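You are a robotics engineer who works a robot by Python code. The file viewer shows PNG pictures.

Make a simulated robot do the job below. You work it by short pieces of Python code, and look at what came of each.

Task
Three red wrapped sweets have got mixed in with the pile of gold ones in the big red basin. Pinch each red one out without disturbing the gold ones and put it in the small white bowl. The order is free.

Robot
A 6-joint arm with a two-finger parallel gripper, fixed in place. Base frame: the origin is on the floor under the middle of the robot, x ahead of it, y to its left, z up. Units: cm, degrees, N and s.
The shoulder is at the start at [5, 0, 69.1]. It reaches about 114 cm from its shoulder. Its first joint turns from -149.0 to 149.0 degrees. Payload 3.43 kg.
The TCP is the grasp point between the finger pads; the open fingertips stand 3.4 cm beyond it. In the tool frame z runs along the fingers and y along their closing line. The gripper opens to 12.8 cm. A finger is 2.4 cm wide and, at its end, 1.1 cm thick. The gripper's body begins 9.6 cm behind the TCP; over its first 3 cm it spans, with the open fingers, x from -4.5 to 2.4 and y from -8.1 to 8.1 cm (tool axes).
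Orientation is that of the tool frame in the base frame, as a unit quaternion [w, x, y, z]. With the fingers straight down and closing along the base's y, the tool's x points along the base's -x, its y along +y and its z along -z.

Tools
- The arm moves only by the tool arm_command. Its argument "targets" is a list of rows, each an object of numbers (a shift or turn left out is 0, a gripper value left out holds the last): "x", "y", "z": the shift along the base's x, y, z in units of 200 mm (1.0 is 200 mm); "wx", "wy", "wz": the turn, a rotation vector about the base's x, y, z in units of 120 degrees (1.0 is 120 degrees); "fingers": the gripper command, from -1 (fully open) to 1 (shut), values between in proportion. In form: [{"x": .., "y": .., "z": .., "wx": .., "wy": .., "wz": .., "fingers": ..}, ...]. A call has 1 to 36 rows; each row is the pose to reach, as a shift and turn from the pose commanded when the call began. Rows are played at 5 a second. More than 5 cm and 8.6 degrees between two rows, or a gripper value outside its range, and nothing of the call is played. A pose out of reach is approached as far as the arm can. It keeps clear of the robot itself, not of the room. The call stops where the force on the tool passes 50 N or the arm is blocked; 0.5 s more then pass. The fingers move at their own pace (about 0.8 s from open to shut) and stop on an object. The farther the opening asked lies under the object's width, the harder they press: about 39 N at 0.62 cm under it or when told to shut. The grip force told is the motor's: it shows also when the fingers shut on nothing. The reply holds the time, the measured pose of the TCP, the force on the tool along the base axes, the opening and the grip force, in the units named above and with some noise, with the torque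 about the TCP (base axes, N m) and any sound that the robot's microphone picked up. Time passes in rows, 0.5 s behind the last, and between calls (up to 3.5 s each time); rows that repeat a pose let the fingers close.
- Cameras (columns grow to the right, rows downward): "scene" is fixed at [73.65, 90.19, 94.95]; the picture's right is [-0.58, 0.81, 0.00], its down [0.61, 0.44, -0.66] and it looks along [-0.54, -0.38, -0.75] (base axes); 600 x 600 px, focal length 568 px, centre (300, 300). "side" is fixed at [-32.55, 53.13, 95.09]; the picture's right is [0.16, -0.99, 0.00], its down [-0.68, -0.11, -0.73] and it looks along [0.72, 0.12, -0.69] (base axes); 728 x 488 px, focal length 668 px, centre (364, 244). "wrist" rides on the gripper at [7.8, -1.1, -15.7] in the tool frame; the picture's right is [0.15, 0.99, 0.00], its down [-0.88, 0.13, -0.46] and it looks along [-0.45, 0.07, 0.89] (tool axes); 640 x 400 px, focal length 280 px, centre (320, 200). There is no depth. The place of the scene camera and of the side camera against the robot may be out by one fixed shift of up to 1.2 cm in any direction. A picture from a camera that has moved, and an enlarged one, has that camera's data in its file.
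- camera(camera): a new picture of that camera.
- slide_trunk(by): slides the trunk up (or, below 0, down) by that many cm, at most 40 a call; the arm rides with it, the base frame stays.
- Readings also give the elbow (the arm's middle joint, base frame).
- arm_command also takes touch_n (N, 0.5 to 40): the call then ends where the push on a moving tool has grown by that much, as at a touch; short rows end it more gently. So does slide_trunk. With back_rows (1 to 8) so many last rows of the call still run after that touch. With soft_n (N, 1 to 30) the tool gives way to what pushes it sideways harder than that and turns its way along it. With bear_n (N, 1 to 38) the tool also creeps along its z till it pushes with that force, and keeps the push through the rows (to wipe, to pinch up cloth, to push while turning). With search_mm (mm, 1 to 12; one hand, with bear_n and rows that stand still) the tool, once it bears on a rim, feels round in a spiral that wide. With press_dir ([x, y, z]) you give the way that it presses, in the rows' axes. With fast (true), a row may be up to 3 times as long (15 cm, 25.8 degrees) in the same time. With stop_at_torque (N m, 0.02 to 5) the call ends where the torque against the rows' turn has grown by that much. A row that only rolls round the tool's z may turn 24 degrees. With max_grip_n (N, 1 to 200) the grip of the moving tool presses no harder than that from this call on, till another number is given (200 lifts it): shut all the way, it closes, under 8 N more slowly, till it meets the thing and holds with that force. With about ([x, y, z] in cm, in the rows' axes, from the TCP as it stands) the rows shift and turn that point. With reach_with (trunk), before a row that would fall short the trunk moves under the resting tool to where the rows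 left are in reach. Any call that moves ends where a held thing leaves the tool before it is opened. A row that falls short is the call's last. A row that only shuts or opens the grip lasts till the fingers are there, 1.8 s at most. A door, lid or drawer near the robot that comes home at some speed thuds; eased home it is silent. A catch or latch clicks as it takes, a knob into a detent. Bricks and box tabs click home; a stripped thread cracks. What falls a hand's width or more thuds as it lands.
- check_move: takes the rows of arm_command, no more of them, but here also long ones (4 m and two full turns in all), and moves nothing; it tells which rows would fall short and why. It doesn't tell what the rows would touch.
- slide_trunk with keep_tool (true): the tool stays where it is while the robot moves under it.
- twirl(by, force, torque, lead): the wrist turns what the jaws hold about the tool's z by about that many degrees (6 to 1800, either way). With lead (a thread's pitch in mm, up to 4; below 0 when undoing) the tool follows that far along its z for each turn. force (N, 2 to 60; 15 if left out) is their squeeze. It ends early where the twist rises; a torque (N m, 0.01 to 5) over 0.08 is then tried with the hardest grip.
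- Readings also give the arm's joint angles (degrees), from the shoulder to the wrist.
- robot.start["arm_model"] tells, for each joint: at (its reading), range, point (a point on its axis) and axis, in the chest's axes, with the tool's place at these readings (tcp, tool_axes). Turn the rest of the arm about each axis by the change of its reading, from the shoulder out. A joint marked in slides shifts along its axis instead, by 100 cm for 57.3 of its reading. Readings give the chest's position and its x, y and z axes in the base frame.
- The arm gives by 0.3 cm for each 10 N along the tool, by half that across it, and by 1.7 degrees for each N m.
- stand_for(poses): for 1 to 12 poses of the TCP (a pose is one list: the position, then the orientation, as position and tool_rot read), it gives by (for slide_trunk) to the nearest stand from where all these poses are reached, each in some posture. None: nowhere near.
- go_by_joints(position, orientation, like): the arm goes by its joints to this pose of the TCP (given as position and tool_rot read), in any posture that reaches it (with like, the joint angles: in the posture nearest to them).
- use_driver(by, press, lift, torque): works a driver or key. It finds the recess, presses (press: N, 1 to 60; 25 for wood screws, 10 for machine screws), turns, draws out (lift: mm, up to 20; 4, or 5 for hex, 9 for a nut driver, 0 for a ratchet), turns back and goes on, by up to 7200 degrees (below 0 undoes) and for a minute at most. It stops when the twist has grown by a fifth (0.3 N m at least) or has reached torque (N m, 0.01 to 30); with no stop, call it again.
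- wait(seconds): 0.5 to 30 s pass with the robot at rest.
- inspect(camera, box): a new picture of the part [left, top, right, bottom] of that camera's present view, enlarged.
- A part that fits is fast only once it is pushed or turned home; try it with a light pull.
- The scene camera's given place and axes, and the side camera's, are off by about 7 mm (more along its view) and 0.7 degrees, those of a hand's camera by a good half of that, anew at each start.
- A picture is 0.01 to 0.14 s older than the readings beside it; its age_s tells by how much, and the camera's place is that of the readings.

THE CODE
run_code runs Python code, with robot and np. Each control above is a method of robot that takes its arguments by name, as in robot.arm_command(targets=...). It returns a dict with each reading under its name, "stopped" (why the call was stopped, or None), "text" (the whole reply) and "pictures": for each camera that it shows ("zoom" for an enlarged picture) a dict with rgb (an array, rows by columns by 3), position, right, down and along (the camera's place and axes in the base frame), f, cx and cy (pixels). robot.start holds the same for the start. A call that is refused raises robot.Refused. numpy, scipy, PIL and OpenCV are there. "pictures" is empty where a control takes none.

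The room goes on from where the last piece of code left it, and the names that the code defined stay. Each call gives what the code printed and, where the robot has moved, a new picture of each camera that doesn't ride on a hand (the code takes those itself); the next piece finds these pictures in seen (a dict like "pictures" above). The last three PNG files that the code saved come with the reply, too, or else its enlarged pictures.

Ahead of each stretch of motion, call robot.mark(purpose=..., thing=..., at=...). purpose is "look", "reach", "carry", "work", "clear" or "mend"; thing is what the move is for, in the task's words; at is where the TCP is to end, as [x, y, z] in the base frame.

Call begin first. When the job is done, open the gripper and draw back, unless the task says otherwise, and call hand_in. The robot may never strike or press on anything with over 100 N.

Request:
begin()

```text
The code runs in /workdir/runs/start0.
time: 0.0
position: [47.47, 37.07, 53.95]
tool_rot: [0.0, 0.0, 1.0, 0.0]
ft_force: [-0.8, 0.5, 0.3]
moment: [0.0, 0.0, -0.01]
width: 12.78
grip_force: 0.0
joint angles: [-41.2, 99.4, 0.0, 3.0, 0.0, -99.4, 41.2]
elbow: [40.0, 30.57, 76.69]
trunk travel left (down, up): [-16.6, 54.4]
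chest position: [-0.0, -0.04, 69.08]
chest axes: [[1.0, 0.0, 0.0001], [0.0, 1.0, 0.0], [-0.0001, 0.0, 1.0]]
at 0 s; pictures: scene, side
```

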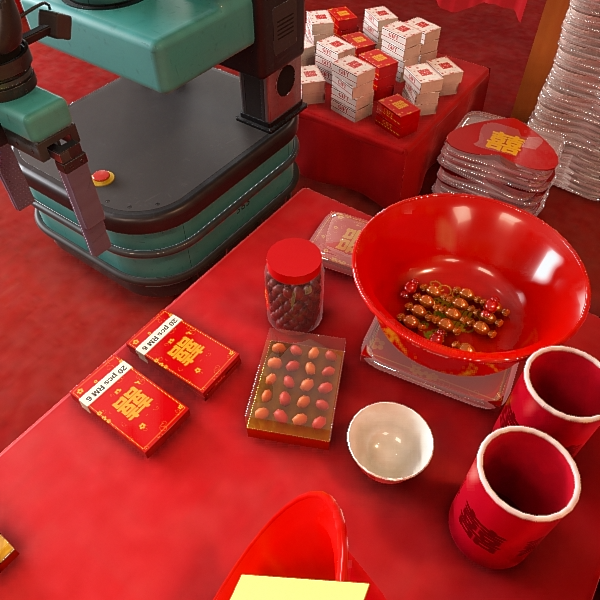

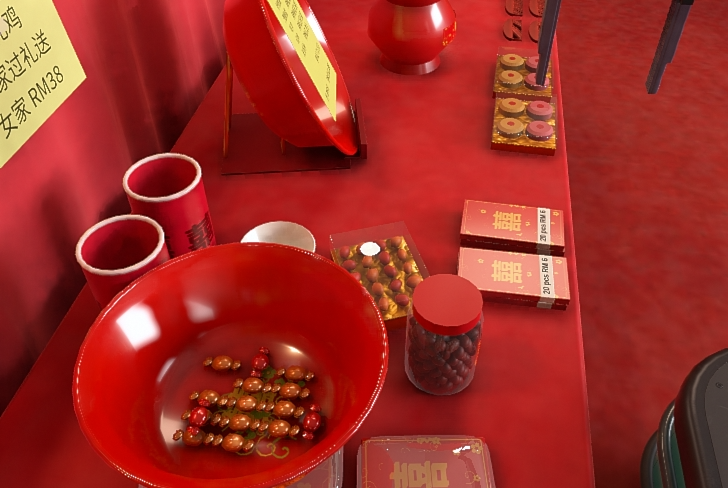

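```python
import json
s=robot.start
print({k:v for k,v in s.items() if k not in('pictures',)})
for k,p in s['pictures'].items(): print(k,{a:b for a,b in p.items() if a!='rgb'})
z1=robot.inspect(camera='scene',box=[390,255,510,375])
z2=robot.inspect(camera='side',box=[160,320,340,480])
w=robot.camera(camera='wrist')
from PIL import Image
Image.fromarray(z1['pictures']['zoom']['rgb']).save('z1.png')
Image.fromarray(z2['pictures']['zoom']['rgb']).save('z2.png')
Image.fromarray(w['pictures']['wrist']['rgb']).save('w.png')
for p in (z1['pictures']['zoom'],z2['pictures']['zoom'],w['pictures']['wrist']): print({a:b for a,b in p.items() if a!='rgb'},p['rgb'].shape)
```

```text
{'stopped': None, 'text': 'time: 0.0\nposition: [47.47, 37.07, 53.95]\ntool_rot: [0.0, 0.0, 1.0, 0.0]\nft_force: [-0.8, 0.5, 0.3]\nmoment: [0.0, 0.0, -0.01]\nwidth: 12.78\ngrip_force: 0.0\njoint angles: [-41.2, 99.4, 0.0, 3.0, 0.0, -99.4, 41.2]\nelbow: [40.0, 30.57, 76.69]\ntrunk travel left (down, up): [-16.6, 54.4]\nchest position: [-0.0, -0.04, 69.08]\nchest axes: [[1.0, 0.0, 0.0001], [0.0, 1.0, 0.0], [-0.0001, 0.0, 1.0]]', 'time': 0.0, 'position': [47.47, 37.07, 53.95], 'tool_rot': [0.0, 0.0, 1.0, 0.0], 'ft_force': [-0.8, 0.5, 0.3], 'moment': [0.0, 0.0, -0.01], 'width': 12.78, 'grip_force': 0.0, 'joint angles': [-41.2, 99.4, 0.0, 3.0, 0.0, -99.4, 41.2], 'elbow': [40.0, 30.57, 76.69], 'trunk travel left (down, up)': [-16.6, 54.4], 'chest position': [-0.0, -0.04, 69.08], 'chest axes': [[1.0, 0.0, 0.0001], [0.0, 1.0, 0.0], [-0.0001, 0.0, 1.0]], 'arm_model': {'at': [-41.22, 99.39, 0.0, 2.95, 0.0, -99.4, 41.22], 'range': [[-147.0, 147.0], [38.0, 138.0], [0.0, 0.0], [0.0, 22.0], [-164.0, 164.0], [-115.0, 115.0], [-172.0, 172.0]], 'point': [[5.01, 0.0, -12.99], [5.01, 0.0, 0.01], [34.69, 26.0, 6.54], [40.0,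 30.65, 7.71], [40.0, 30.65, 7.71], [47.42, 37.15, 9.34], [47.42, 37.15, 2.84]], 'axis': [[-0.0001, 0.0, -1.0], [0.6589, -0.7522, -0.0001], [0.0, 0.0, 0.0], [0.7421, 0.6501, 0.1631], [0.7421, 0.6501, 0.1631], [0.6589, -0.7522, -0.0001], [-0.0001, 0.0, -1.0]], 'slides': [False, False, False, True, False, False, False], 'tcp': [47.42, 37.15, -15.26], 'tool_axes': [[-1.0, 0.0, 0.0001], [0.0, 1.0, 0.0], [-0.0001, 0.0, -1.0]]}}
scene {'position': array([73.65, 90.19, 94.95]), 'right': array([-0.5833,  0.8122,  0.    ]), 'down': array([ 0.6109,  0.4387, -0.659 ]), 'along': array([-0.5353, -0.3844, -0.7521]), 'f': 567.8, 'cx': 300.0, 'cy': 300.0, 'age_s': 0.023}
wrist {'position': array([39.58, 36.05, 69.47]), 'right': array([-1.472e-01,  9.891e-01, -8.000e-04]), 'down': array([0.8803, 0.1313, 0.456 ]), 'along': array([ 0.4511,  0.0664, -0.89  ]), 'f': 279.7, 'cx': 320.0, 'cy': 200.0, 'age_s': 0.043}
side {'position': array([-32.55,  53.13,  95.09]), 'right': array([ 0.1599, -0.9871,  0.    ]), 'down': array([-0.6778, -0.1098, -0.727 ]), 'along': array([ 0.7176,  0.1163, -0.6867]), 'f': 668.3, 'cx': 364.0, 'cy': 244.0, 'age_s': 0.036}
{'position': array([73.65, 90.19, 94.95]), 'right': array([-0.5833,  0.8122,  0.    ]), 'down': array([ 0.6109,  0.4387, -0.659 ]), 'along': array([-0.5353, -0.3844, -0.7521]), 'f': 2839.1, 'cx': -450.0, 'cy': 225.0, 'age_s': 0.023} (600, 600, 3)
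{'position': array([-32.55,  53.13,  95.09]), 'right': array([ 0.1599, -0.9871,  0.    ]), 'down': array([-0.6778, -0.1098, -0.727 ]), 'along': array([ 0.7176,  0.1163, -0.6867]), 'f': 2038.2, 'cx': 711.7, 'cy': -231.8, 'age_s': 0.036} (488, 728, 3)
{'position': array([39.58, 36.05, 69.47]), 'right': array([-1.472e-01,  9.891e-01, -8.000e-04]), 'down': array([0.8803, 0.1313, 0.456 ]), 'along': array([ 0.4511,  0.0664, -0.89  ]), 'f': 279.7, 'cx': 320.0, 'cy': 200.0, 'age_s': 0.043} (400, 640, 3)
at 0 s; pictures: z1.png, z2.png, w.png
```

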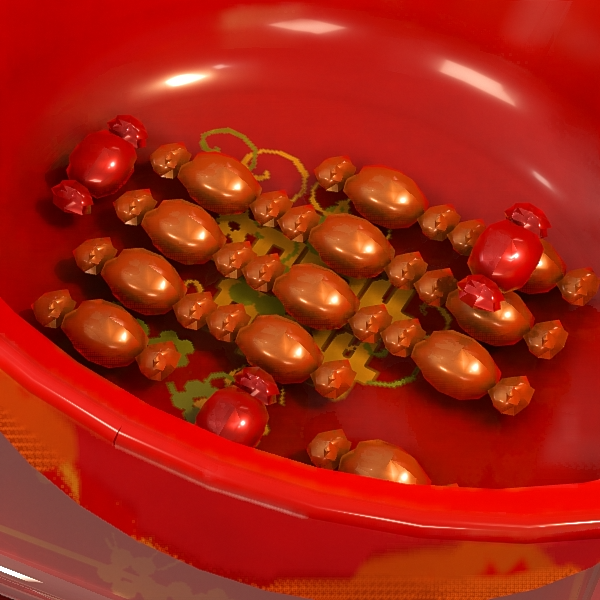

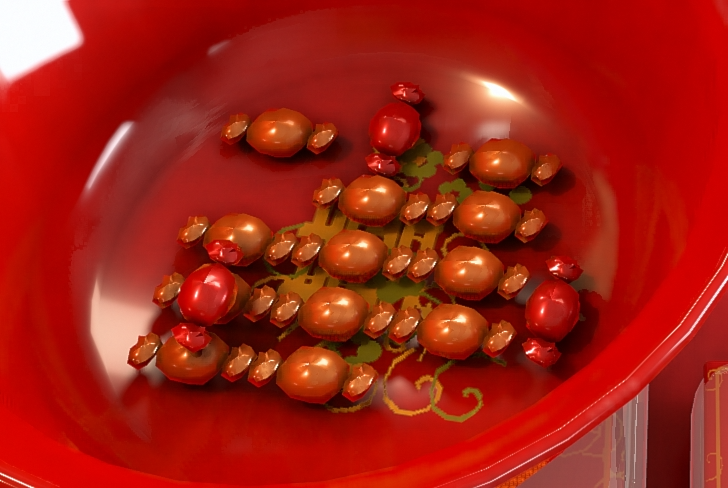

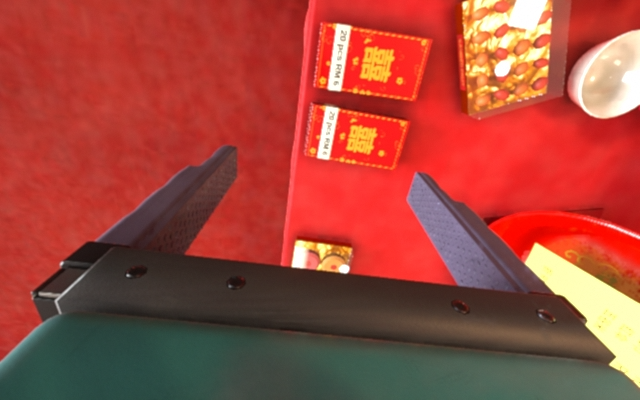

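```python
Z1=z1['pictures']['zoom'];Z2=z2['pictures']['zoom']
SC=s['pictures']['scene'];SD=s['pictures']['side'];W0=w['pictures']['wrist']
def ray(p,uv):
    d=np.array(p['along'])+np.array(p['right'])*(uv[0]-p['cx'])/p['f']+np.array(p['down'])*(uv[1]-p['cy'])/p['f']
    return np.array(p['position'],float),d/np.linalg.norm(d)
def tri(*obs):
    A=np.zeros((3,3));b=np.zeros(3);R=[]
    for p,uv in obs:
        o,d=ray(p,uv);M=np.eye(3)-np.outer(d,d);A+=M;b+=M@o;R.append((o,M))
    x=np.linalg.solve(A,b)
    return x,[round(float(np.linalg.norm(M@(x-o))),2) for o,M in R]
def proj(p,X):
    v=np.array(X,float)-p['position'];z=v@p['along']
    return np.stack([p['cx']+p['f']*(v@p['right'])/z,p['cy']+p['f']*(v@p['down'])/z],-1)
def onz(p,uv,z):
    o,d=ray(p,uv);return o+d*(z-o[2])/d[2]
np.set_printoptions(precision=2,suppress=True)
pairs={'A':((101,163),(552,308)),'A-':((127,130),(541,351)),'A+':((72,197),(564,267)),
'B':((232,418),(395,128)),'B-':((257,384),(383,163)),
'C':((506,256),(208,293)),'C-':((527,220),(190,336)),'C+':((480,293),(225,252)),
'g1':((218,183),(453,331)),'g2':((183,232),(471,273)),'g3':((142,282),(487,216)),'g4':((104,333),(501,163)),
'g5':((385,197),(312,374)),'g6':((350,245),(334,314)),'g7':((315,296),(353,256)),'g8':((279,348),(372,200)),'g9':((456,364),(238,240)),'g10':((385,472),(279,132))}
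for k,(a,b) in pairs.items(): print(k,*tri((Z1,a),(Z2,b)))
print('bowl',tri((SC,(390,440)),(SD,(279,240))))
print('jar',tri((SC,(294,258)),(SD,(447,299))))
print('cup1',tri((SC,(528,473)),(SD,(163,176))))
print('cup2',tri((SC,(568,383)),(SD,(121,244))))
z3=robot.inspect(camera='scene',box=[330,170,600,500])
z4=robot.inspect(camera='side',box=[40,200,440,488])
Image.fromarray(z3['pictures']['zoom']['rgb']).save('z1.png')
Image.fromarray(z4['pictures']['zoom']['rgb']).save('z2.png')
Z3=z3['pictures']['zoom'];Z4=z4['pictures']['zoom']
```

```text
A [ 9.93 66.93 23.76] [0.48, 0.48]
A- [ 8.02 66.93 23.73] [0.46, 0.46]
A+ [11.86 66.87 23.75] [0.48, 0.48]
B [17.35 75.49 23.92] [0.52, 0.52]
B- [15.58 75.51 23.83] [0.51, 0.51]
C [ 7.49 80.05 25.43] [0.46, 0.46]
C- [ 5.59 80.04 25.41] [0.4, 0.4]
C+ [ 9.4  80.01 25.41] [0.45, 0.45]
g1 [ 8.37 70.57 23.67] [0.46, 0.46]
g2 [11.04 70.57 23.66] [0.52, 0.52]
g3 [13.79 70.54 23.69] [0.48, 0.48]
g4 [16.44 70.57 23.72] [0.47, 0.47]
g5 [ 5.69 75.48 23.68] [0.43, 0.43]
g6 [ 8.36 75.42 23.69] [0.45, 0.45]
g7 [11.06 75.44 23.71] [0.45, 0.45]
g8 [13.77 75.44 23.75] [0.48, 0.48]
g9 [11.05 80.34 23.71] [0.47, 0.47]
g10 [16.43 80.32 23.85] [0.48, 0.48]
bowl (array([38.03, 78.36, 26.19]), [0.78, 0.78])
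jar (array([23.44, 52.37, 33.42]), [0.56, 0.56])
cup1 (array([38.1 , 94.31, 36.47]), [0.54, 0.54])
cup2 (array([23.95, 94.23, 36.26]), [0.35, 0.35])
at 0 s; pictures: z1.png, z2.png
```

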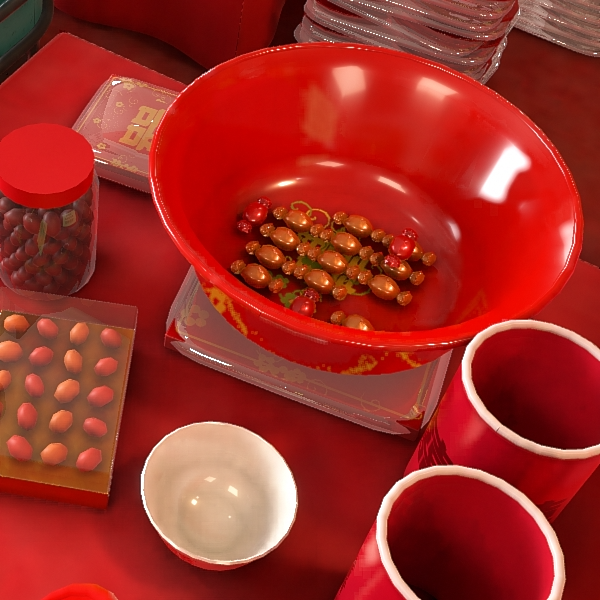

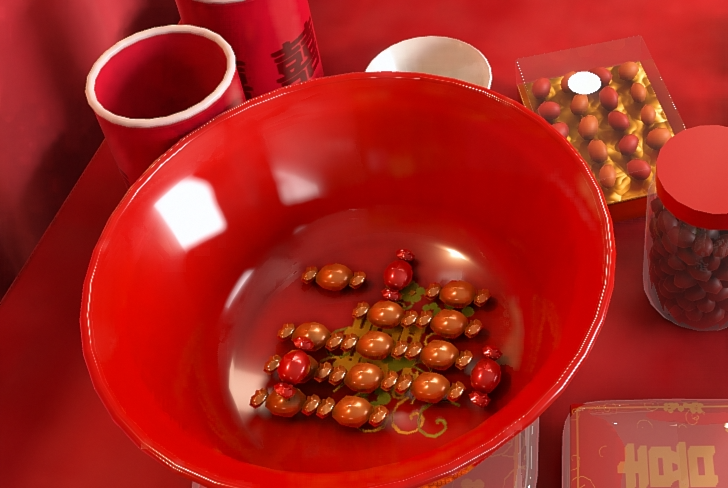

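```python
from scipy.optimize import least_squares
def fitcircle(obs,x0):
    def res(q):
        r=[]
        for p,pts in obs:
            for uv in pts:
                X=onz(p,uv,q[2]);r.append(np.hypot(X[0]-q[0],X[1]-q[1])-q[3])
        return r
    o=least_squares(res,x0);return o.x,np.std(o.fun)
print('basin',fitcircle([(Z3,[(150,165),(175,100),(240,56),(330,42),(430,58),(520,110),(570,180),(582,240),(550,300),(480,336),(400,349),(300,332),(210,278),(165,220)]),
 (Z4,[(81,315),(100,235),(160,155),(250,100),(380,72),(480,88),(570,145),(615,240),(595,335),(530,420),(450,472),(190,478),(120,420)])],[11,75,35,17]))
print('bowl',fitcircle([(Z3,[(141,485),(160,440),(210,422),(265,440),(297,495),(275,548),(228,566),(170,545)]),(Z4,[(367,68),(390,47),(435,36),(475,48),(492,75)])],[38,78,26,6]))
ims=[]
for nm,X in (('A',(9.93,66.93,23.76)),('B',(17.35,75.49,23.92)),('C',(7.49,80.05,25.43))):
    row=[]
    for cam,p in (('scene',SC),('side',SD)):
        u,v=proj(p,X)
        r=robot.inspect(camera=cam,box=[int(u-30),int(v-30),int(u+30),int(v+30)])['pictures']['zoom']
        im=Image.fromarray(r['rgb']);W,H=im.size
        im=im.crop(((W-H)//2,0,(W+H)//2,H)).resize((488,488))
        row.append(np.array(im))
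    ims.append(np.vstack(row))
Image.fromarray(np.hstack(ims)).save('z1.png')
f1=robot.inspect(camera='scene',box=[0,60,200,260])['pictures']['zoom']
f2=robot.inspect(camera='side',box=[520,0,710,120])['pictures']['zoom']
Image.fromarray(f1['rgb']).save('f1.png');Image.fromarray(f2['rgb']).save('f2.png')
```

```text
basin (array([11.01, 75.46, 34.91, 17.26]), np.float64(0.33664064742331096))
bowl (array([37.39, 78.46, 25.24,  5.86]), np.float64(0.42932458483551067))
at 0 s; pictures: z1.png, f1.png, f2.png
```

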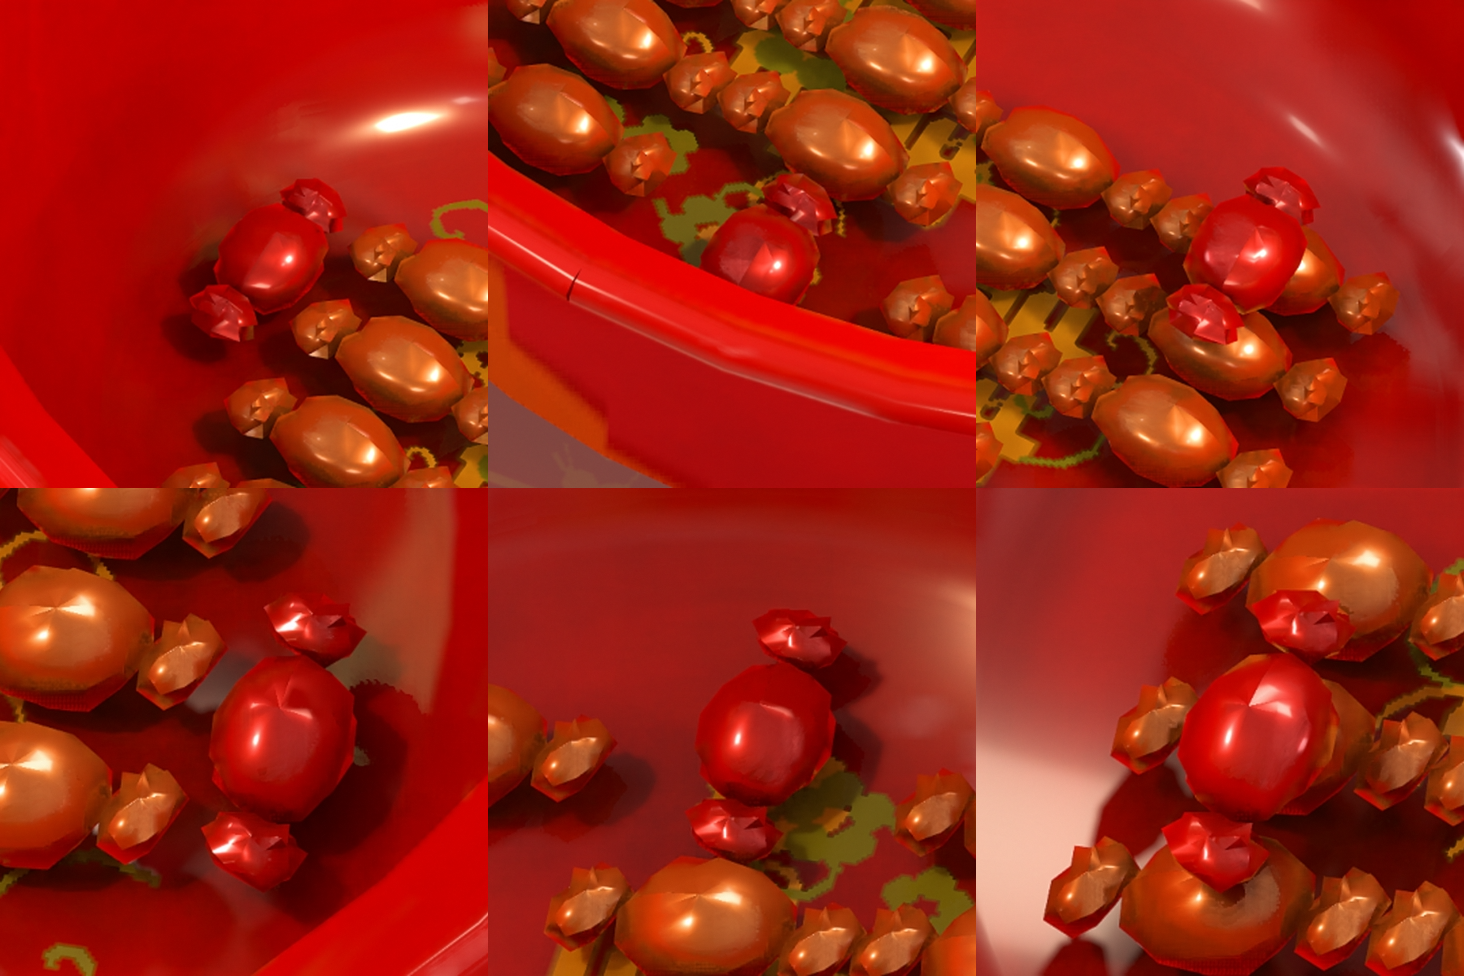

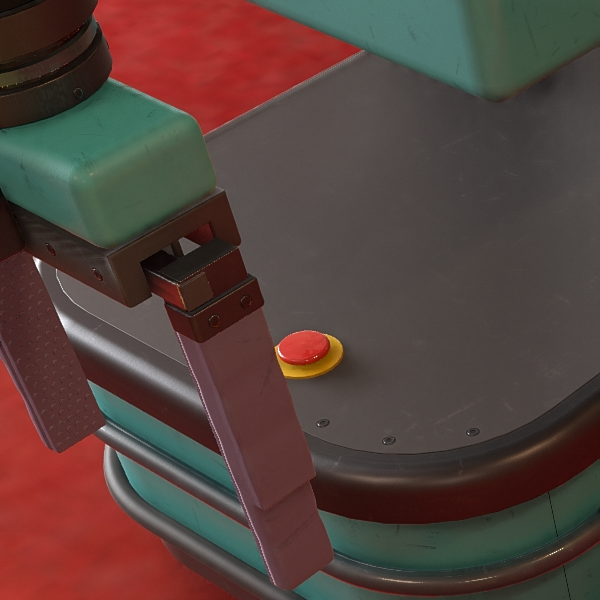

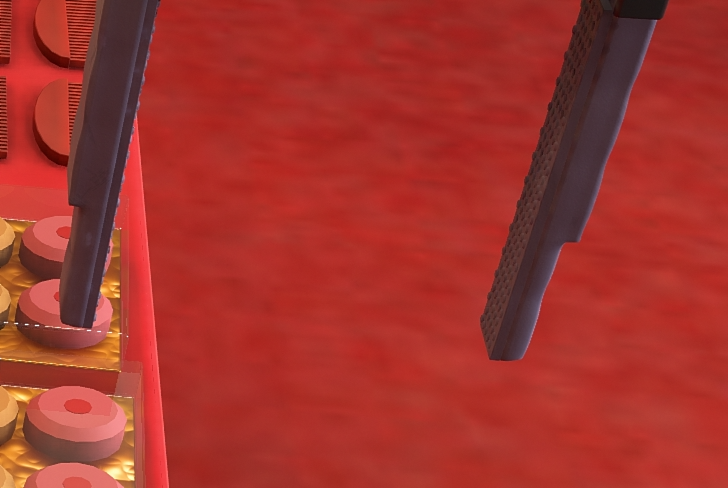

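```python
import cv2
from scipy.spatial.transform import Rotation as Rot
def Rq(q): return Rot.from_quat([q[1],q[2],q[3],q[0]]).as_matrix()
def overlay(p,r,extra=()):
    im=np.ascontiguousarray(p['rgb']).copy();R=Rq(r['tool_rot']);P=np.array(r['position']);h=r['width']/2
    for sg in(1,-1):
        for z in (3.4,0):
            c=np.array([[1.2,sg*h,z],[-1.2,sg*h,z],[-1.2,sg*(h+1.1),z],[1.2,sg*(h+1.1),z]])@R.T+P
            cv2.polylines(im,[np.round(proj(p,c)).astype(np.int32)],True,(0,255,0) if z else (0,200,255),1)
    for X in extra: cv2.circle(im,tuple(int(a) for a in np.round(proj(p,X))),3,(0,255,255),-1)
    return im
Image.fromarray(overlay(f1,s)).save('f1.png');Image.fromarray(overlay(f2,s)).save('f2.png')
wa=robot.inspect(camera='wrist',box=[170,125,277,192])['pictures']['zoom']
wb=robot.inspect(camera='wrist',box=[380,155,487,222])['pictures']['zoom']
Image.fromarray(np.hstack([overlay(wa,s),overlay(wb,s)])).save('w.png')
print('table',tri((SC,(147,457)),(SD,(462,212))))
print('box corner',tri((SC,(70,391)),(SD,(563,210)),(W0,(303,154))), tri((SC,(189,408)),(SD,(465,199)),(W0,(393,169))))
print(onz(SD,(222,172),19.5),onz(SD,(368,158),19.5))
print(robot.check_move(targets=[dict(x=(7.5-47.47)/20,y=(80-37.07)/20,z=(44-53.95)/20),dict(x=(7.5-47.47)/20,y=(80-37.07)/20,z=(27-53.95)/20),dict(x=(7.5-47.47)/20,y=(80-37.07)/20,z=(44-53.95)/20),dict(x=(37.5-47.47)/20,y=(78.5-37.07)/20,z=(44-53.95)/20),dict(x=(37.5-47.47)/20,y=(78.5-37.07)/20,z=(24-53.95)/20)])['text'])
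```

```text
table (array([56.84, 50.81, 19.49]), [0.42, 0.42])
box corner (array([56.01, 34.85, 22.12]), [0.75, 1.18, 1.01]) (array([51.86, 51.52, 26.33]), [3.37, 1.16, 2.48])
[61.46 95.11 19.5 ] [70.14 69.   19.5 ]
every row is in reach
at 0 s; pictures: scene, side, f1.png, f2.png, w.png
```

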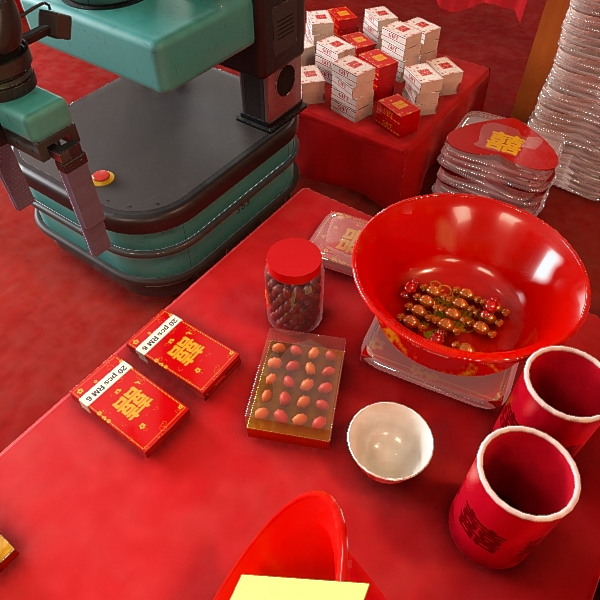

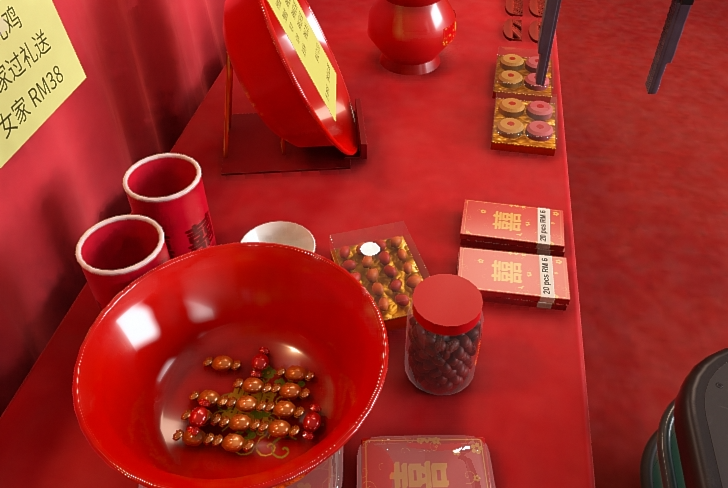

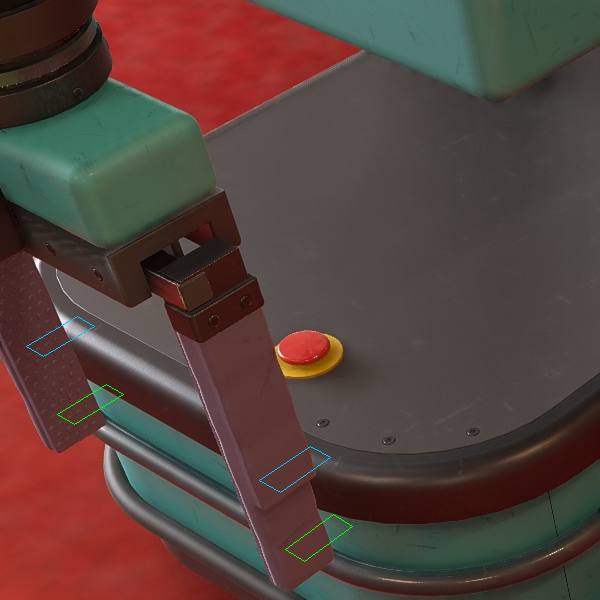

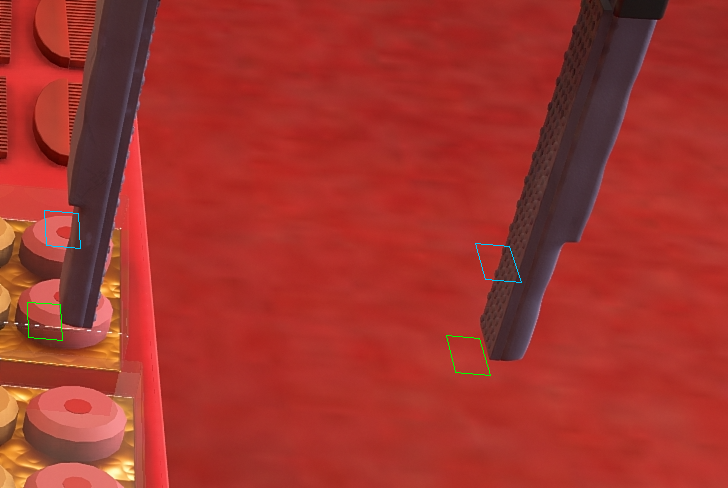

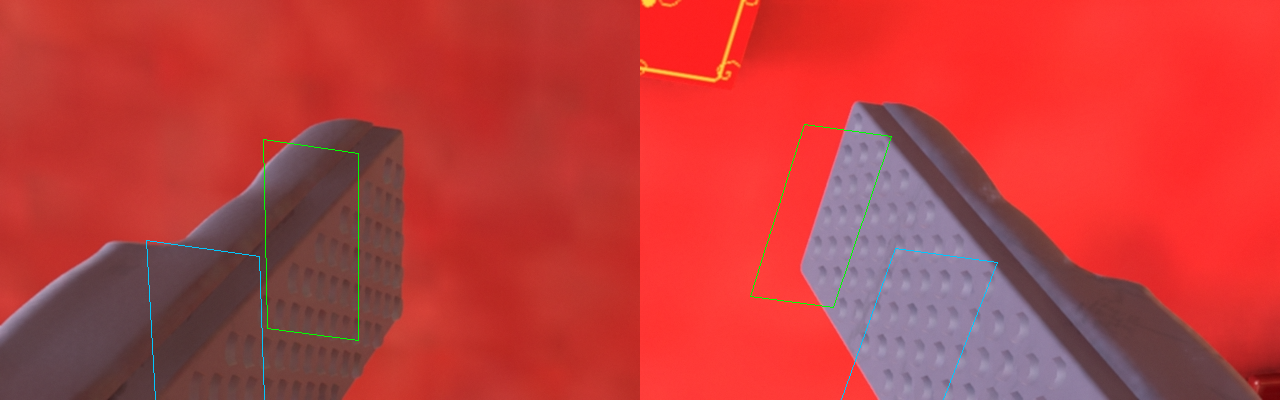

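```python
from scipy.interpolate import BSpline
cmd=dict(p=np.array([47.47,37.07,53.95]),yaw=0.0,w=12.8)
def fv(w): return float(np.clip(1-2*w/12.8,-1,1))
def plan(ctrl,yaw=None,w=None,vmax=4.2,yr=(0,1),wr=(0,1),nmin=3):
    P=np.vstack([cmd['p']]+[np.array(c,float) for c in ctrl]);k=min(2,len(P)-1)
    t=np.r_[[0]*k,np.linspace(0,1,len(P)-k+1),[1]*k]
    C=BSpline(t,P,k)(np.linspace(0,1,600));L=np.r_[0,np.cumsum(np.linalg.norm(np.diff(C,axis=0),axis=1))]
    yaw=cmd['yaw'] if yaw is None else yaw; w=cmd['w'] if w is None else w
    tt=np.linspace(0,1,1001);v=np.minimum(1,np.minimum(tt/0.25,(1-tt)/0.3))+0.03;S=np.r_[0,np.cumsum((v[1:]+v[:-1])/2)];S/=S[-1]
    for n in range(nmin,37):
        u=np.arange(n+1)/n;f=np.interp(u,tt,S)
        X=np.stack([np.interp(f*L[-1],L,C[:,i]) for i in range(3)],1)
        Y=cmd['yaw']+(yaw-cmd['yaw'])*np.interp(np.clip((u-yr[0])/(yr[1]-yr[0]),0,1),tt,S)
        Wd=cmd['w']+(w-cmd['w'])*np.clip((u-wr[0])/(wr[1]-wr[0]),0,1)
        if np.linalg.norm(np.diff(X,axis=0),axis=1).max()<=vmax and np.abs(np.diff(Y)).max()<=8.3: break
    rows=[dict(x=(X[i,0]-X[0,0])/20,y=(X[i,1]-X[0,1])/20,z=(X[i,2]-X[0,2])/20,wz=(Y[i]-Y[0])/120,fingers=fv(Wd[i])) for i in range(1,n+1)]
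    return [{a:float(b) for a,b in r.items()} for r in rows],X,Y,Wd
def go(ctrl,yaw=None,w=None,vmax=4.2,yr=(0,1),wr=(0,1),nmin=3,**kw):
    rows,X,Y,Wd=plan(ctrl,yaw,w,vmax,yr,wr,nmin)
    r=robot.arm_command(targets=rows,**kw)
    if r['stopped']: cmd.update(p=np.array(r['position']),yaw=Y[-1],w=Wd[-1])
    else: cmd.update(p=X[-1],yaw=Y[-1],w=Wd[-1])
    print(len(rows),'rows',{k:r[k] for k in('stopped','time','position','tool_rot','ft_force','width','grip_force')})
    ex=[l for l in r['text'].split('\n') if l.split(':')[0] not in('time','position','tool_rot','ft_force','width','grip_force','moment','elbow','chest axes','chest position','trunk travel left (down, up)')]
    print(ex)
    return r
def zoom(cam,X,half,base=None):
    p={'scene':SC,'side':SD}.get(cam,base);u,v=proj(p,X);H,Wd=p['rgb'].shape[:2];hw=half*Wd/H
    u=np.clip(u,hw,Wd-hw);v=np.clip(v,half,H-half)
    return robot.inspect(camera=cam,box=[int(u-hw),int(v-half),int(u+hw),int(v+half)])['pictures']['zoom']
def save(p,n): Image.fromarray(p['rgb'] if isinstance(p,dict) else p).save(n)
print(plan([(7.0,80.7,50),(7.0,80.7,35)],w=3.6)[1])
robot.mark(purpose='reach',thing='red sweet on top of the pile',at=[7.0,80.7,28.8])
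r1=go([(7.0,80.7,50),(7.0,80.7,35)],w=3.6,wr=(0.1,0.7))
W1=robot.camera(camera='wrist')['pictures']['wrist']
W1z=zoom('wrist',(9,78,25),85,W1)
S1=zoom('scene',(8,79,28),50);D1=zoom('side',(8,79,28),50)
save(W1z,'w.png');save(S1,'f1.png');save(D1,'f2.png')
```

```text
[[47.47 37.07 53.95]
 [47.15 37.42 53.92]
 [46.33 38.3  53.84]
 [45.03 39.7  53.7 ]
 [43.24 41.63 53.49]
 [40.97 44.08 53.21]
 [38.27 46.99 52.83]
 [35.51 49.96 52.4 ]
 [32.76 52.93 51.9 ]
 [30.02 55.89 51.34]
 [27.28 58.84 50.7 ]
 [24.55 61.78 49.96]
 [21.84 64.7  49.11]
 [19.15 67.6  48.12]
 [16.5  70.46 46.94]
 [13.9  73.26 45.51]
 [11.48 75.87 43.76]
 [ 9.56 77.94 41.85]
 [ 8.21 79.4  39.86]
 [ 7.43 80.24 37.97]
 [ 7.1  80.6  36.43]
 [ 7.01 80.69 35.42]
 [ 7.   80.7  35.  ]]
22 rows {'stopped': None, 'time': 4.8, 'position': [6.76, 80.77, 34.85], 'tool_rot': [0.003, 0.001, 1.0, 0.0], 'ft_force': [-0.5, 0.8, 0.1], 'width': 3.61, 'grip_force': 0.1}
['joint angles: [-88.8, 83.1, 0.0, 16.8, -0.2, -83.2, 88.9]', "joints allow a turn about the tool's z of: [80.0, -260.0]"]
at 5 s; pictures: scene, side, w.png, f1.png, f2.png
```

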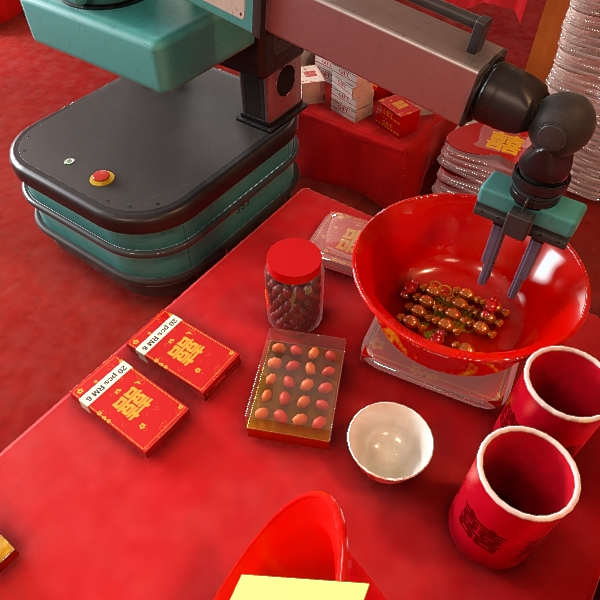

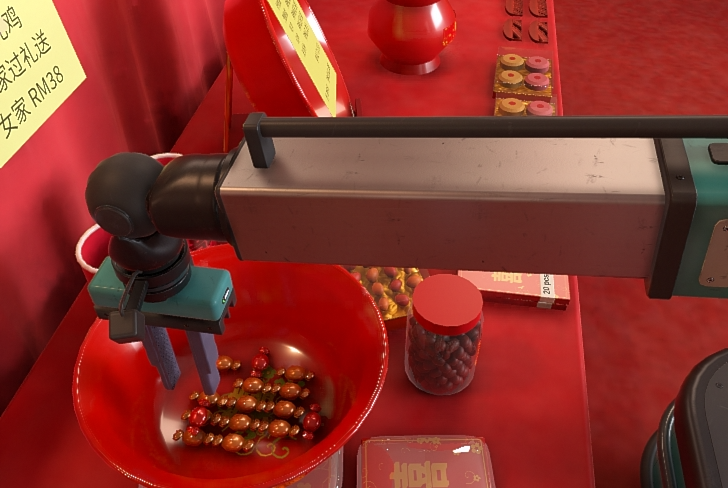

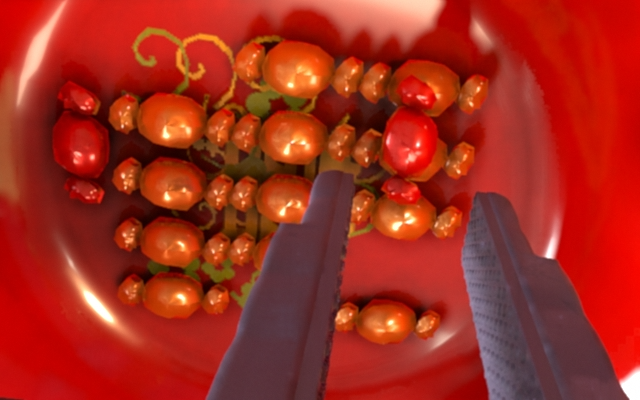

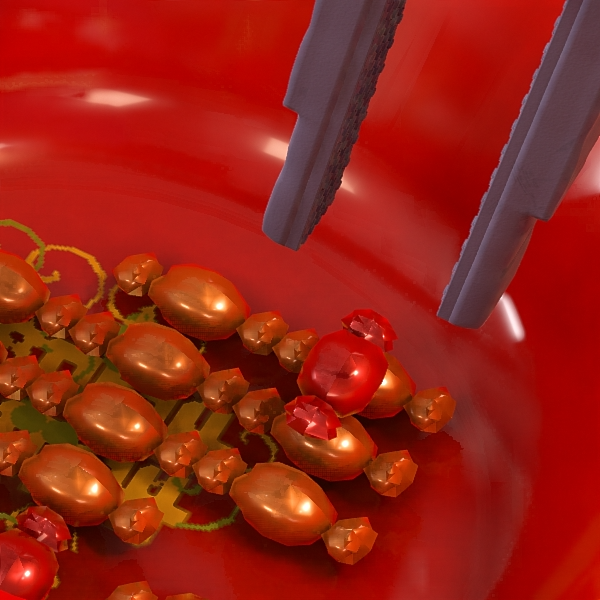

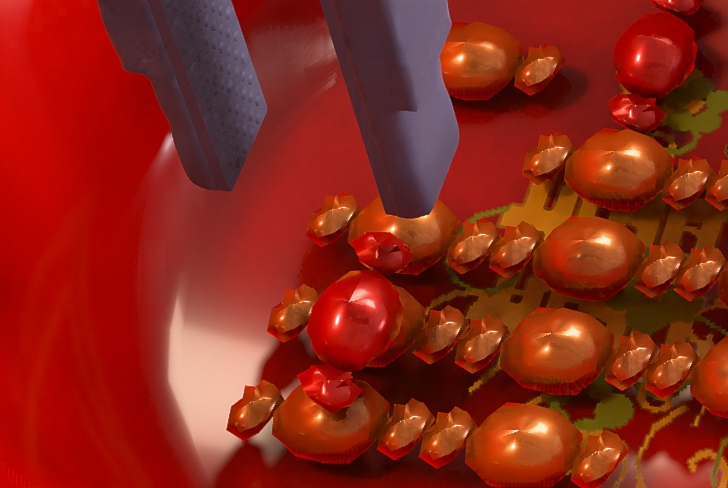

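```python
rr=robot.camera(camera='wrist');print(rr['text'],rr.keys())
def campose(p): return np.array(p['position'],float),np.stack([p['right'],p['down'],p['along']],1)
c0,Rc0=campose(W0);R0=Rq(s['tool_rot']);tc=R0.T@(c0-np.array(s['position']));Rtc=R0.T@Rc0
def toolpose(p):
    c,Rc=campose(p);R=Rc@Rtc.T;return c-R@tc,R
print(tc)
for p in (W1,W1z,rr['pictures']['wrist']): print(toolpose(p)[0],Rot.from_matrix(toolpose(p)[1]@R0.T).as_rotvec(degrees=True))
def corner(P,R,wd,sx,sy): return np.array(P)+R@np.array([1.2*sx,sy*wd/2,3.4])
P0=np.array(s['position']);P1,R1=toolpose(W1z)
K=[] # known points: cam,pic,uv,(P,R,w,sx,sy)
K+=[('scene',f1,(274,583),(P0,R0,12.8,-1,1)),('scene',f1,(58,452),(P0,R0,12.8,-1,-1)),('scene',f1,(105,421),(P0,R0,12.8,1,-1))]
K+=[('side',f2,(91,328),(P0,R0,12.8,1,1)),('side',f2,(490,359),(P0,R0,12.8,1,-1)),('side',f2,(481,322),(P0,R0,12.8,-1,-1))]
Pa,Ra=toolpose(wa);Pb,Rb=toolpose(wb)
K+=[('wrist',wa,(402,130),(Pa,Ra,12.8,1,-1)),('wrist',wa,(402,316),(Pa,Ra,12.8,-1,-1)),('wrist',wb,(216,102),(Pb,Rb,12.8,1,1)),('wrist',wb,(161,270),(Pb,Rb,12.8,-1,1))]
K+=[('scene',S1,(297,250),(P1,R1,3.6,-1,-1)),('scene',S1,(437,316),(P1,R1,3.6,-1,1))]
K+=[('side',D1,(231,190),(P1,R1,3.6,1,1)),('side',D1,(267,110),(P1,R1,3.6,-1,1)),('side',D1,(385,213),(P1,R1,3.6,1,-1))]
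K+=[('wrist',W1z,(354,175),(P1,R1,3.6,1,-1)),('wrist',W1z,(475,192),(P1,R1,3.6,1,1)),('wrist',W1z,(462,260),(P1,R1,3.6,-1,1))]
O=[]
for k,(a,b) in pairs.items(): O+=[('scene',Z1,a,k),('side',Z2,b,k)]
for k,uv in {'A':(81,146),'A-':(78,98),'A+':(85,191),'C':(410,143),'C-':(417,92),'C+':(400,189),'g1':(171,120),'g2':(173,184),'g3':(173,242),'g4':(174,294),'g5':(298,69),'g6':(293,137),'g9':(404,215),'g10':(386,322)}.items(): O.append(('wrist',W1z,uv,k))
CI={'scene':0,'side':1,'wrist':2}
def fix(cam,p,q=None):
    q=Q if q is None else q
    e=q[6*CI[cam]:6*CI[cam]+6];c,Rc=campose(p);Rn=Rc@Rot.from_rotvec(np.radians(e[3:])).as_matrix()
    d=dict(p);d.update(position=c+Rc@e[:3],right=Rn[:,0],down=Rn[:,1],along=Rn[:,2]);return d
def bundle():
    global Q,PT
    names=sorted({o[3] for o in O});x0=np.r_[np.zeros(21),np.concatenate([tri(*[(o[1],o[2]) for o in O if o[3]==n])[0] for n in names])]
    def err(cam,p,uv,X,q):
        pp=fix(cam,p,q);return (proj(pp,X)-uv)*((X-pp['position'])@pp['along'])/p['f']
    def res(q):
        r=[q[:21]/np.array([.9,.9,1.2,.6,.6,.6]*2+[.3,.3,.4,.35,.35,.35]+[.05,.05,.03])]
        for cam,p,uv,(P,R,wd,sx,sy) in K: r.append(err(cam,p,uv,P+R@np.array([(1.2+q[18])*sx,sy*(wd/2+q[19]),3.4+q[20]]),q)/0.04)
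        for cam,p,uv,n in O: i=21+3*names.index(n);r.append(err(cam,p,uv,q[i:i+3],q)/0.04)
        return np.concatenate(r)
    o=least_squares(res,x0);Q=o.x[:21];PT={n:o.x[21+3*i:24+3*i] for i,n in enumerate(names)}
    print(Q,'rms',np.std(o.fun[21:])*.04,'max',np.abs(o.fun[21:]).max()*.04)
    print((o.fun[21:21+2*len(K)]*.04))
    for n in names: print(n,PT[n])
bundle()
```

```text
taken dict_keys(['stopped', 'text', 'taken', 'pictures'])
[  7.89  -1.02 -15.52]
[ 6.99 80.66 34.96] [-0.04 -0.24 -0.09]
[ 6.99 80.66 34.96] [-0.04 -0.24 -0.09]
[ 6.99 80.66 34.96] [-0.04 -0.24 -0.09]
[-0.11 -1.52 -0.09 -0.27  0.5   0.06 -0.4   0.05 -0.91 -0.28 -0.6   0.13
 -0.54  0.22 -0.07 -0.2  -0.1   0.16 -0.03  0.08  0.  ] rms 0.01803787311039995 max 0.04798399877141532
[-0.02 -0.04 -0.   -0.01  0.02  0.04  0.02 -0.   -0.01 -0.02 -0.02  0.02
 -0.02  0.03 -0.04 -0.02 -0.    0.    0.   -0.    0.02  0.04  0.   -0.
 -0.02  0.02 -0.01 -0.04 -0.01  0.   -0.01 -0.01  0.02 -0.01 -0.02 -0.01]
A [ 8.67 67.54 24.44]
A+ [10.61 67.5  24.4 ]
A- [ 6.74 67.54 24.4 ]
B [16.04 76.09 24.56]
B- [14.28 76.11 24.47]
C [ 6.16 80.65 26.12]
C+ [ 8.06 80.58 26.08]
C- [ 4.25 80.63 26.1 ]
g1 [ 7.09 71.17 24.36]
g10 [15.11 80.93 24.5 ]
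g2 [ 9.78 71.19 24.34]
g3 [12.51 71.15 24.34]
g4 [15.15 71.17 24.36]
g5 [ 4.38 76.06 24.37]
g6 [ 7.07 76.03 24.37]
g7 [ 9.76 76.05 24.37]
g8 [12.46 76.05 24.41]
g9 [ 9.75 80.96 24.39]
at 5 s; pictures: none, as the robot has not moved
```

```python
robot.mark(purpose='reach',thing='red sweet on top of the pile',at=[6.16,80.65,28.97])
r2=go([(6.16,80.65,33),(6.16,80.65,28.97)],vmax=1.2,touch_n=4,max_grip_n=8)
def views(X,half=34):
    Wp=robot.camera(camera='wrist')['pictures']['wrist']
    Wz=zoom('wrist',X,half+10,fix('wrist',Wp));off=np.array([1.3,-.6,-.7])
    S=zoom('scene',np.array(X)+off,half+10);D=zoom('side',np.array(X)+off,half+7)
    save(Wz,'w.png');save(S,'f1.png');save(D,'f2.png');print('tcp',toolpose(Wz)[0],Rot.from_matrix(toolpose(Wz)[1]@R0.T).as_rotvec(degrees=True))
    return Wz,S,D
W2,S2,D2=views(PT['C'])
```

```text
7 rows {'stopped': None, 'time': 7.7, 'position': [6.06, 80.77, 28.85], 'tool_rot': [0.002, 0.001, 1.0, 0.0], 'ft_force': [0.4, 0.6, 0.5], 'width': 3.61, 'grip_force': 0.1}
['joint angles: [-89.3, 79.0, 0.0, 17.3, -0.2, -79.1, 89.5]', "joints allow a turn about the tool's z of: [80.0, -260.0]"]
tcp [ 6.12 80.69 29.08] [-0.08 -0.29 -0.19]
at 8 s; pictures: scene, side, w.png, f1.png, f2.png
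```

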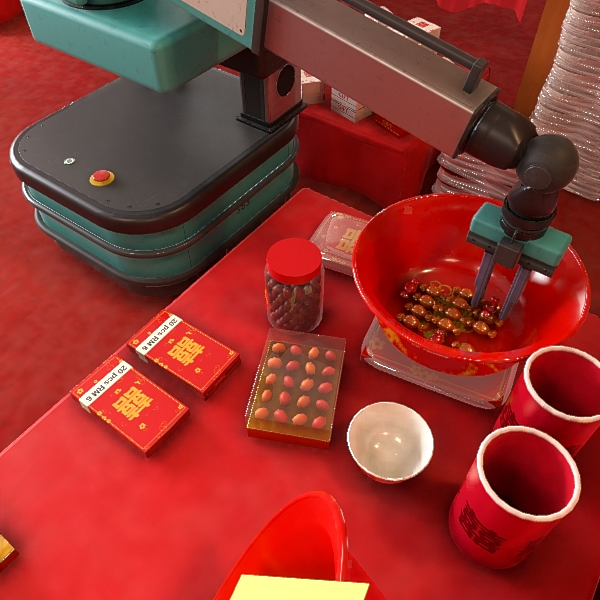

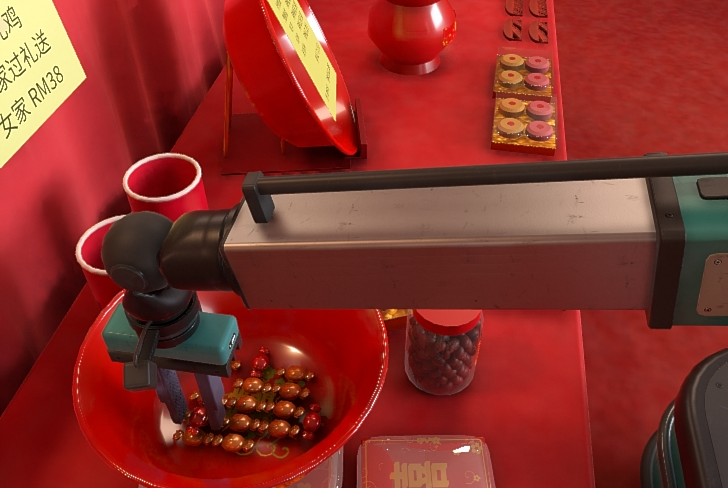

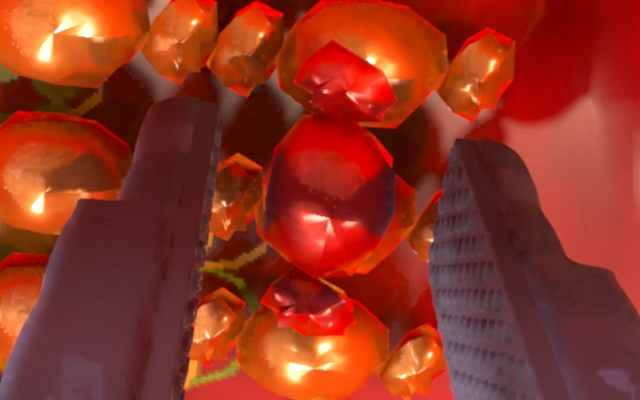

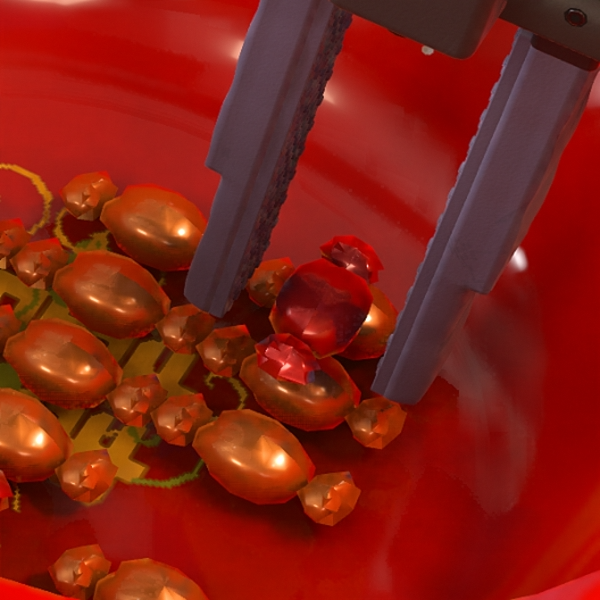

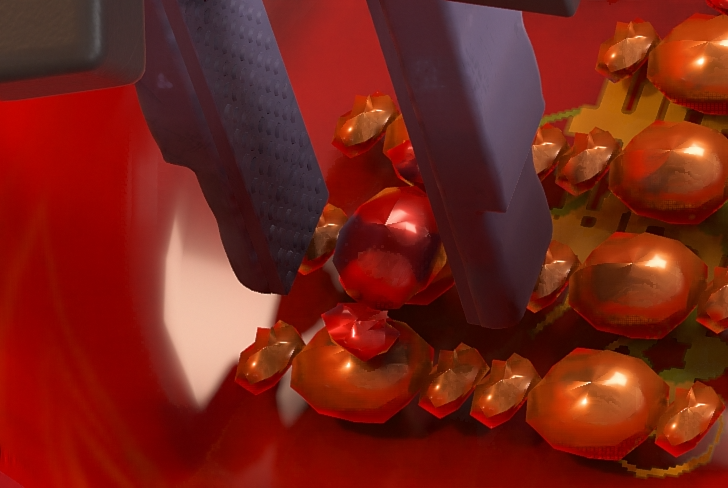

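```python
t_=tri((fix('scene',S2),(372,390)),(fix('side',D2),(328,198)));print(t_)
Z3f,Z4f=fix('scene',Z3),fix('side',Z4)
print('basin',fitcircle([(Z3f,[(150,165),(175,100),(240,56),(330,42),(430,58),(520,110),(570,180),(582,240),(550,300),(480,336),(400,349),(300,332),(210,278),(165,220)]),
 (Z4f,[(81,315),(100,235),(160,155),(250,100),(380,72),(480,88),(570,145),(615,240),(595,335),(530,420),(450,472),(190,478),(120,420)])],[11,75,35,17]))
print('bowl',fitcircle([(Z3f,[(141,485),(160,440),(210,422),(265,440),(297,495),(275,548),(228,566),(170,545)]),(Z4f,[(367,68),(390,47),(435,36),(475,48),(492,75)])],[38,78,26,6]))
SCf,SDf=fix('scene',SC),fix('side',SD)
print('cup1',tri((SCf,(528,473)),(SDf,(163,176))),'cup2',tri((SCf,(568,383)),(SDf,(121,244))),'jar',tri((SCf,(294,258)),(SDf,(447,299))))
if 25.3<t_[0][2]<25.8:
    r3=robot.arm_command(targets=[dict(fingers=1)],max_grip_n=7);cmd['w']=0;print(r3['text'])
Wp=robot.camera(camera='wrist')['pictures']['wrist'];W3=zoom('wrist',PT['C'],44,fix('wrist',Wp));save(W3,'w.png')
SB=robot.inspect(camera='scene',box=[335,390,445,500])['pictures']['zoom'];save(SB,'f1.png')
```

```text
(array([ 7.31, 82.54, 25.55]), [0.02, 0.02])
basin (array([ 9.74, 76.01, 35.61, 17.25]), np.float64(0.1318678815678551))
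bowl (array([36.14, 78.95, 25.85,  5.79]), np.float64(0.04765621997448911))
cup1 (array([36.71, 94.85, 36.97]), [0.03, 0.03]) cup2 (array([22.53, 94.75, 36.88]), [0.12, 0.12]) jar (array([22.27, 52.97, 34.06]), [0.01, 0.01])
time: 9.3
position: [6.04, 80.78, 28.89]
tool_rot: [0.003, 0.001, 1.0, 0.001]
ft_force: [-0.1, 0.0, 1.4]
mean force: [0.26, -0.11, 0.1]
moment: [-0.01, 0.02, 0.0]
width: 2.17
grip_force: 6.0
joint angles: [-89.4, 79.0, 0.0, 17.3, -0.3, -79.1, 89.5]
elbow: [5.83, 70.98, 55.45]
joints allow a turn about the tool's z of: [80.0, -260.0]
trunk travel left (down, up): [-16.6, 54.4]
chest position: [-0.01, -0.04, 69.09]
chest axes: [[1.0, 0.0, 0.0002], [0.0, 1.0, 0.0], [-0.0002, 0.0, 1.0]]
at 9 s; pictures: scene, side, w.png, f1.png
```

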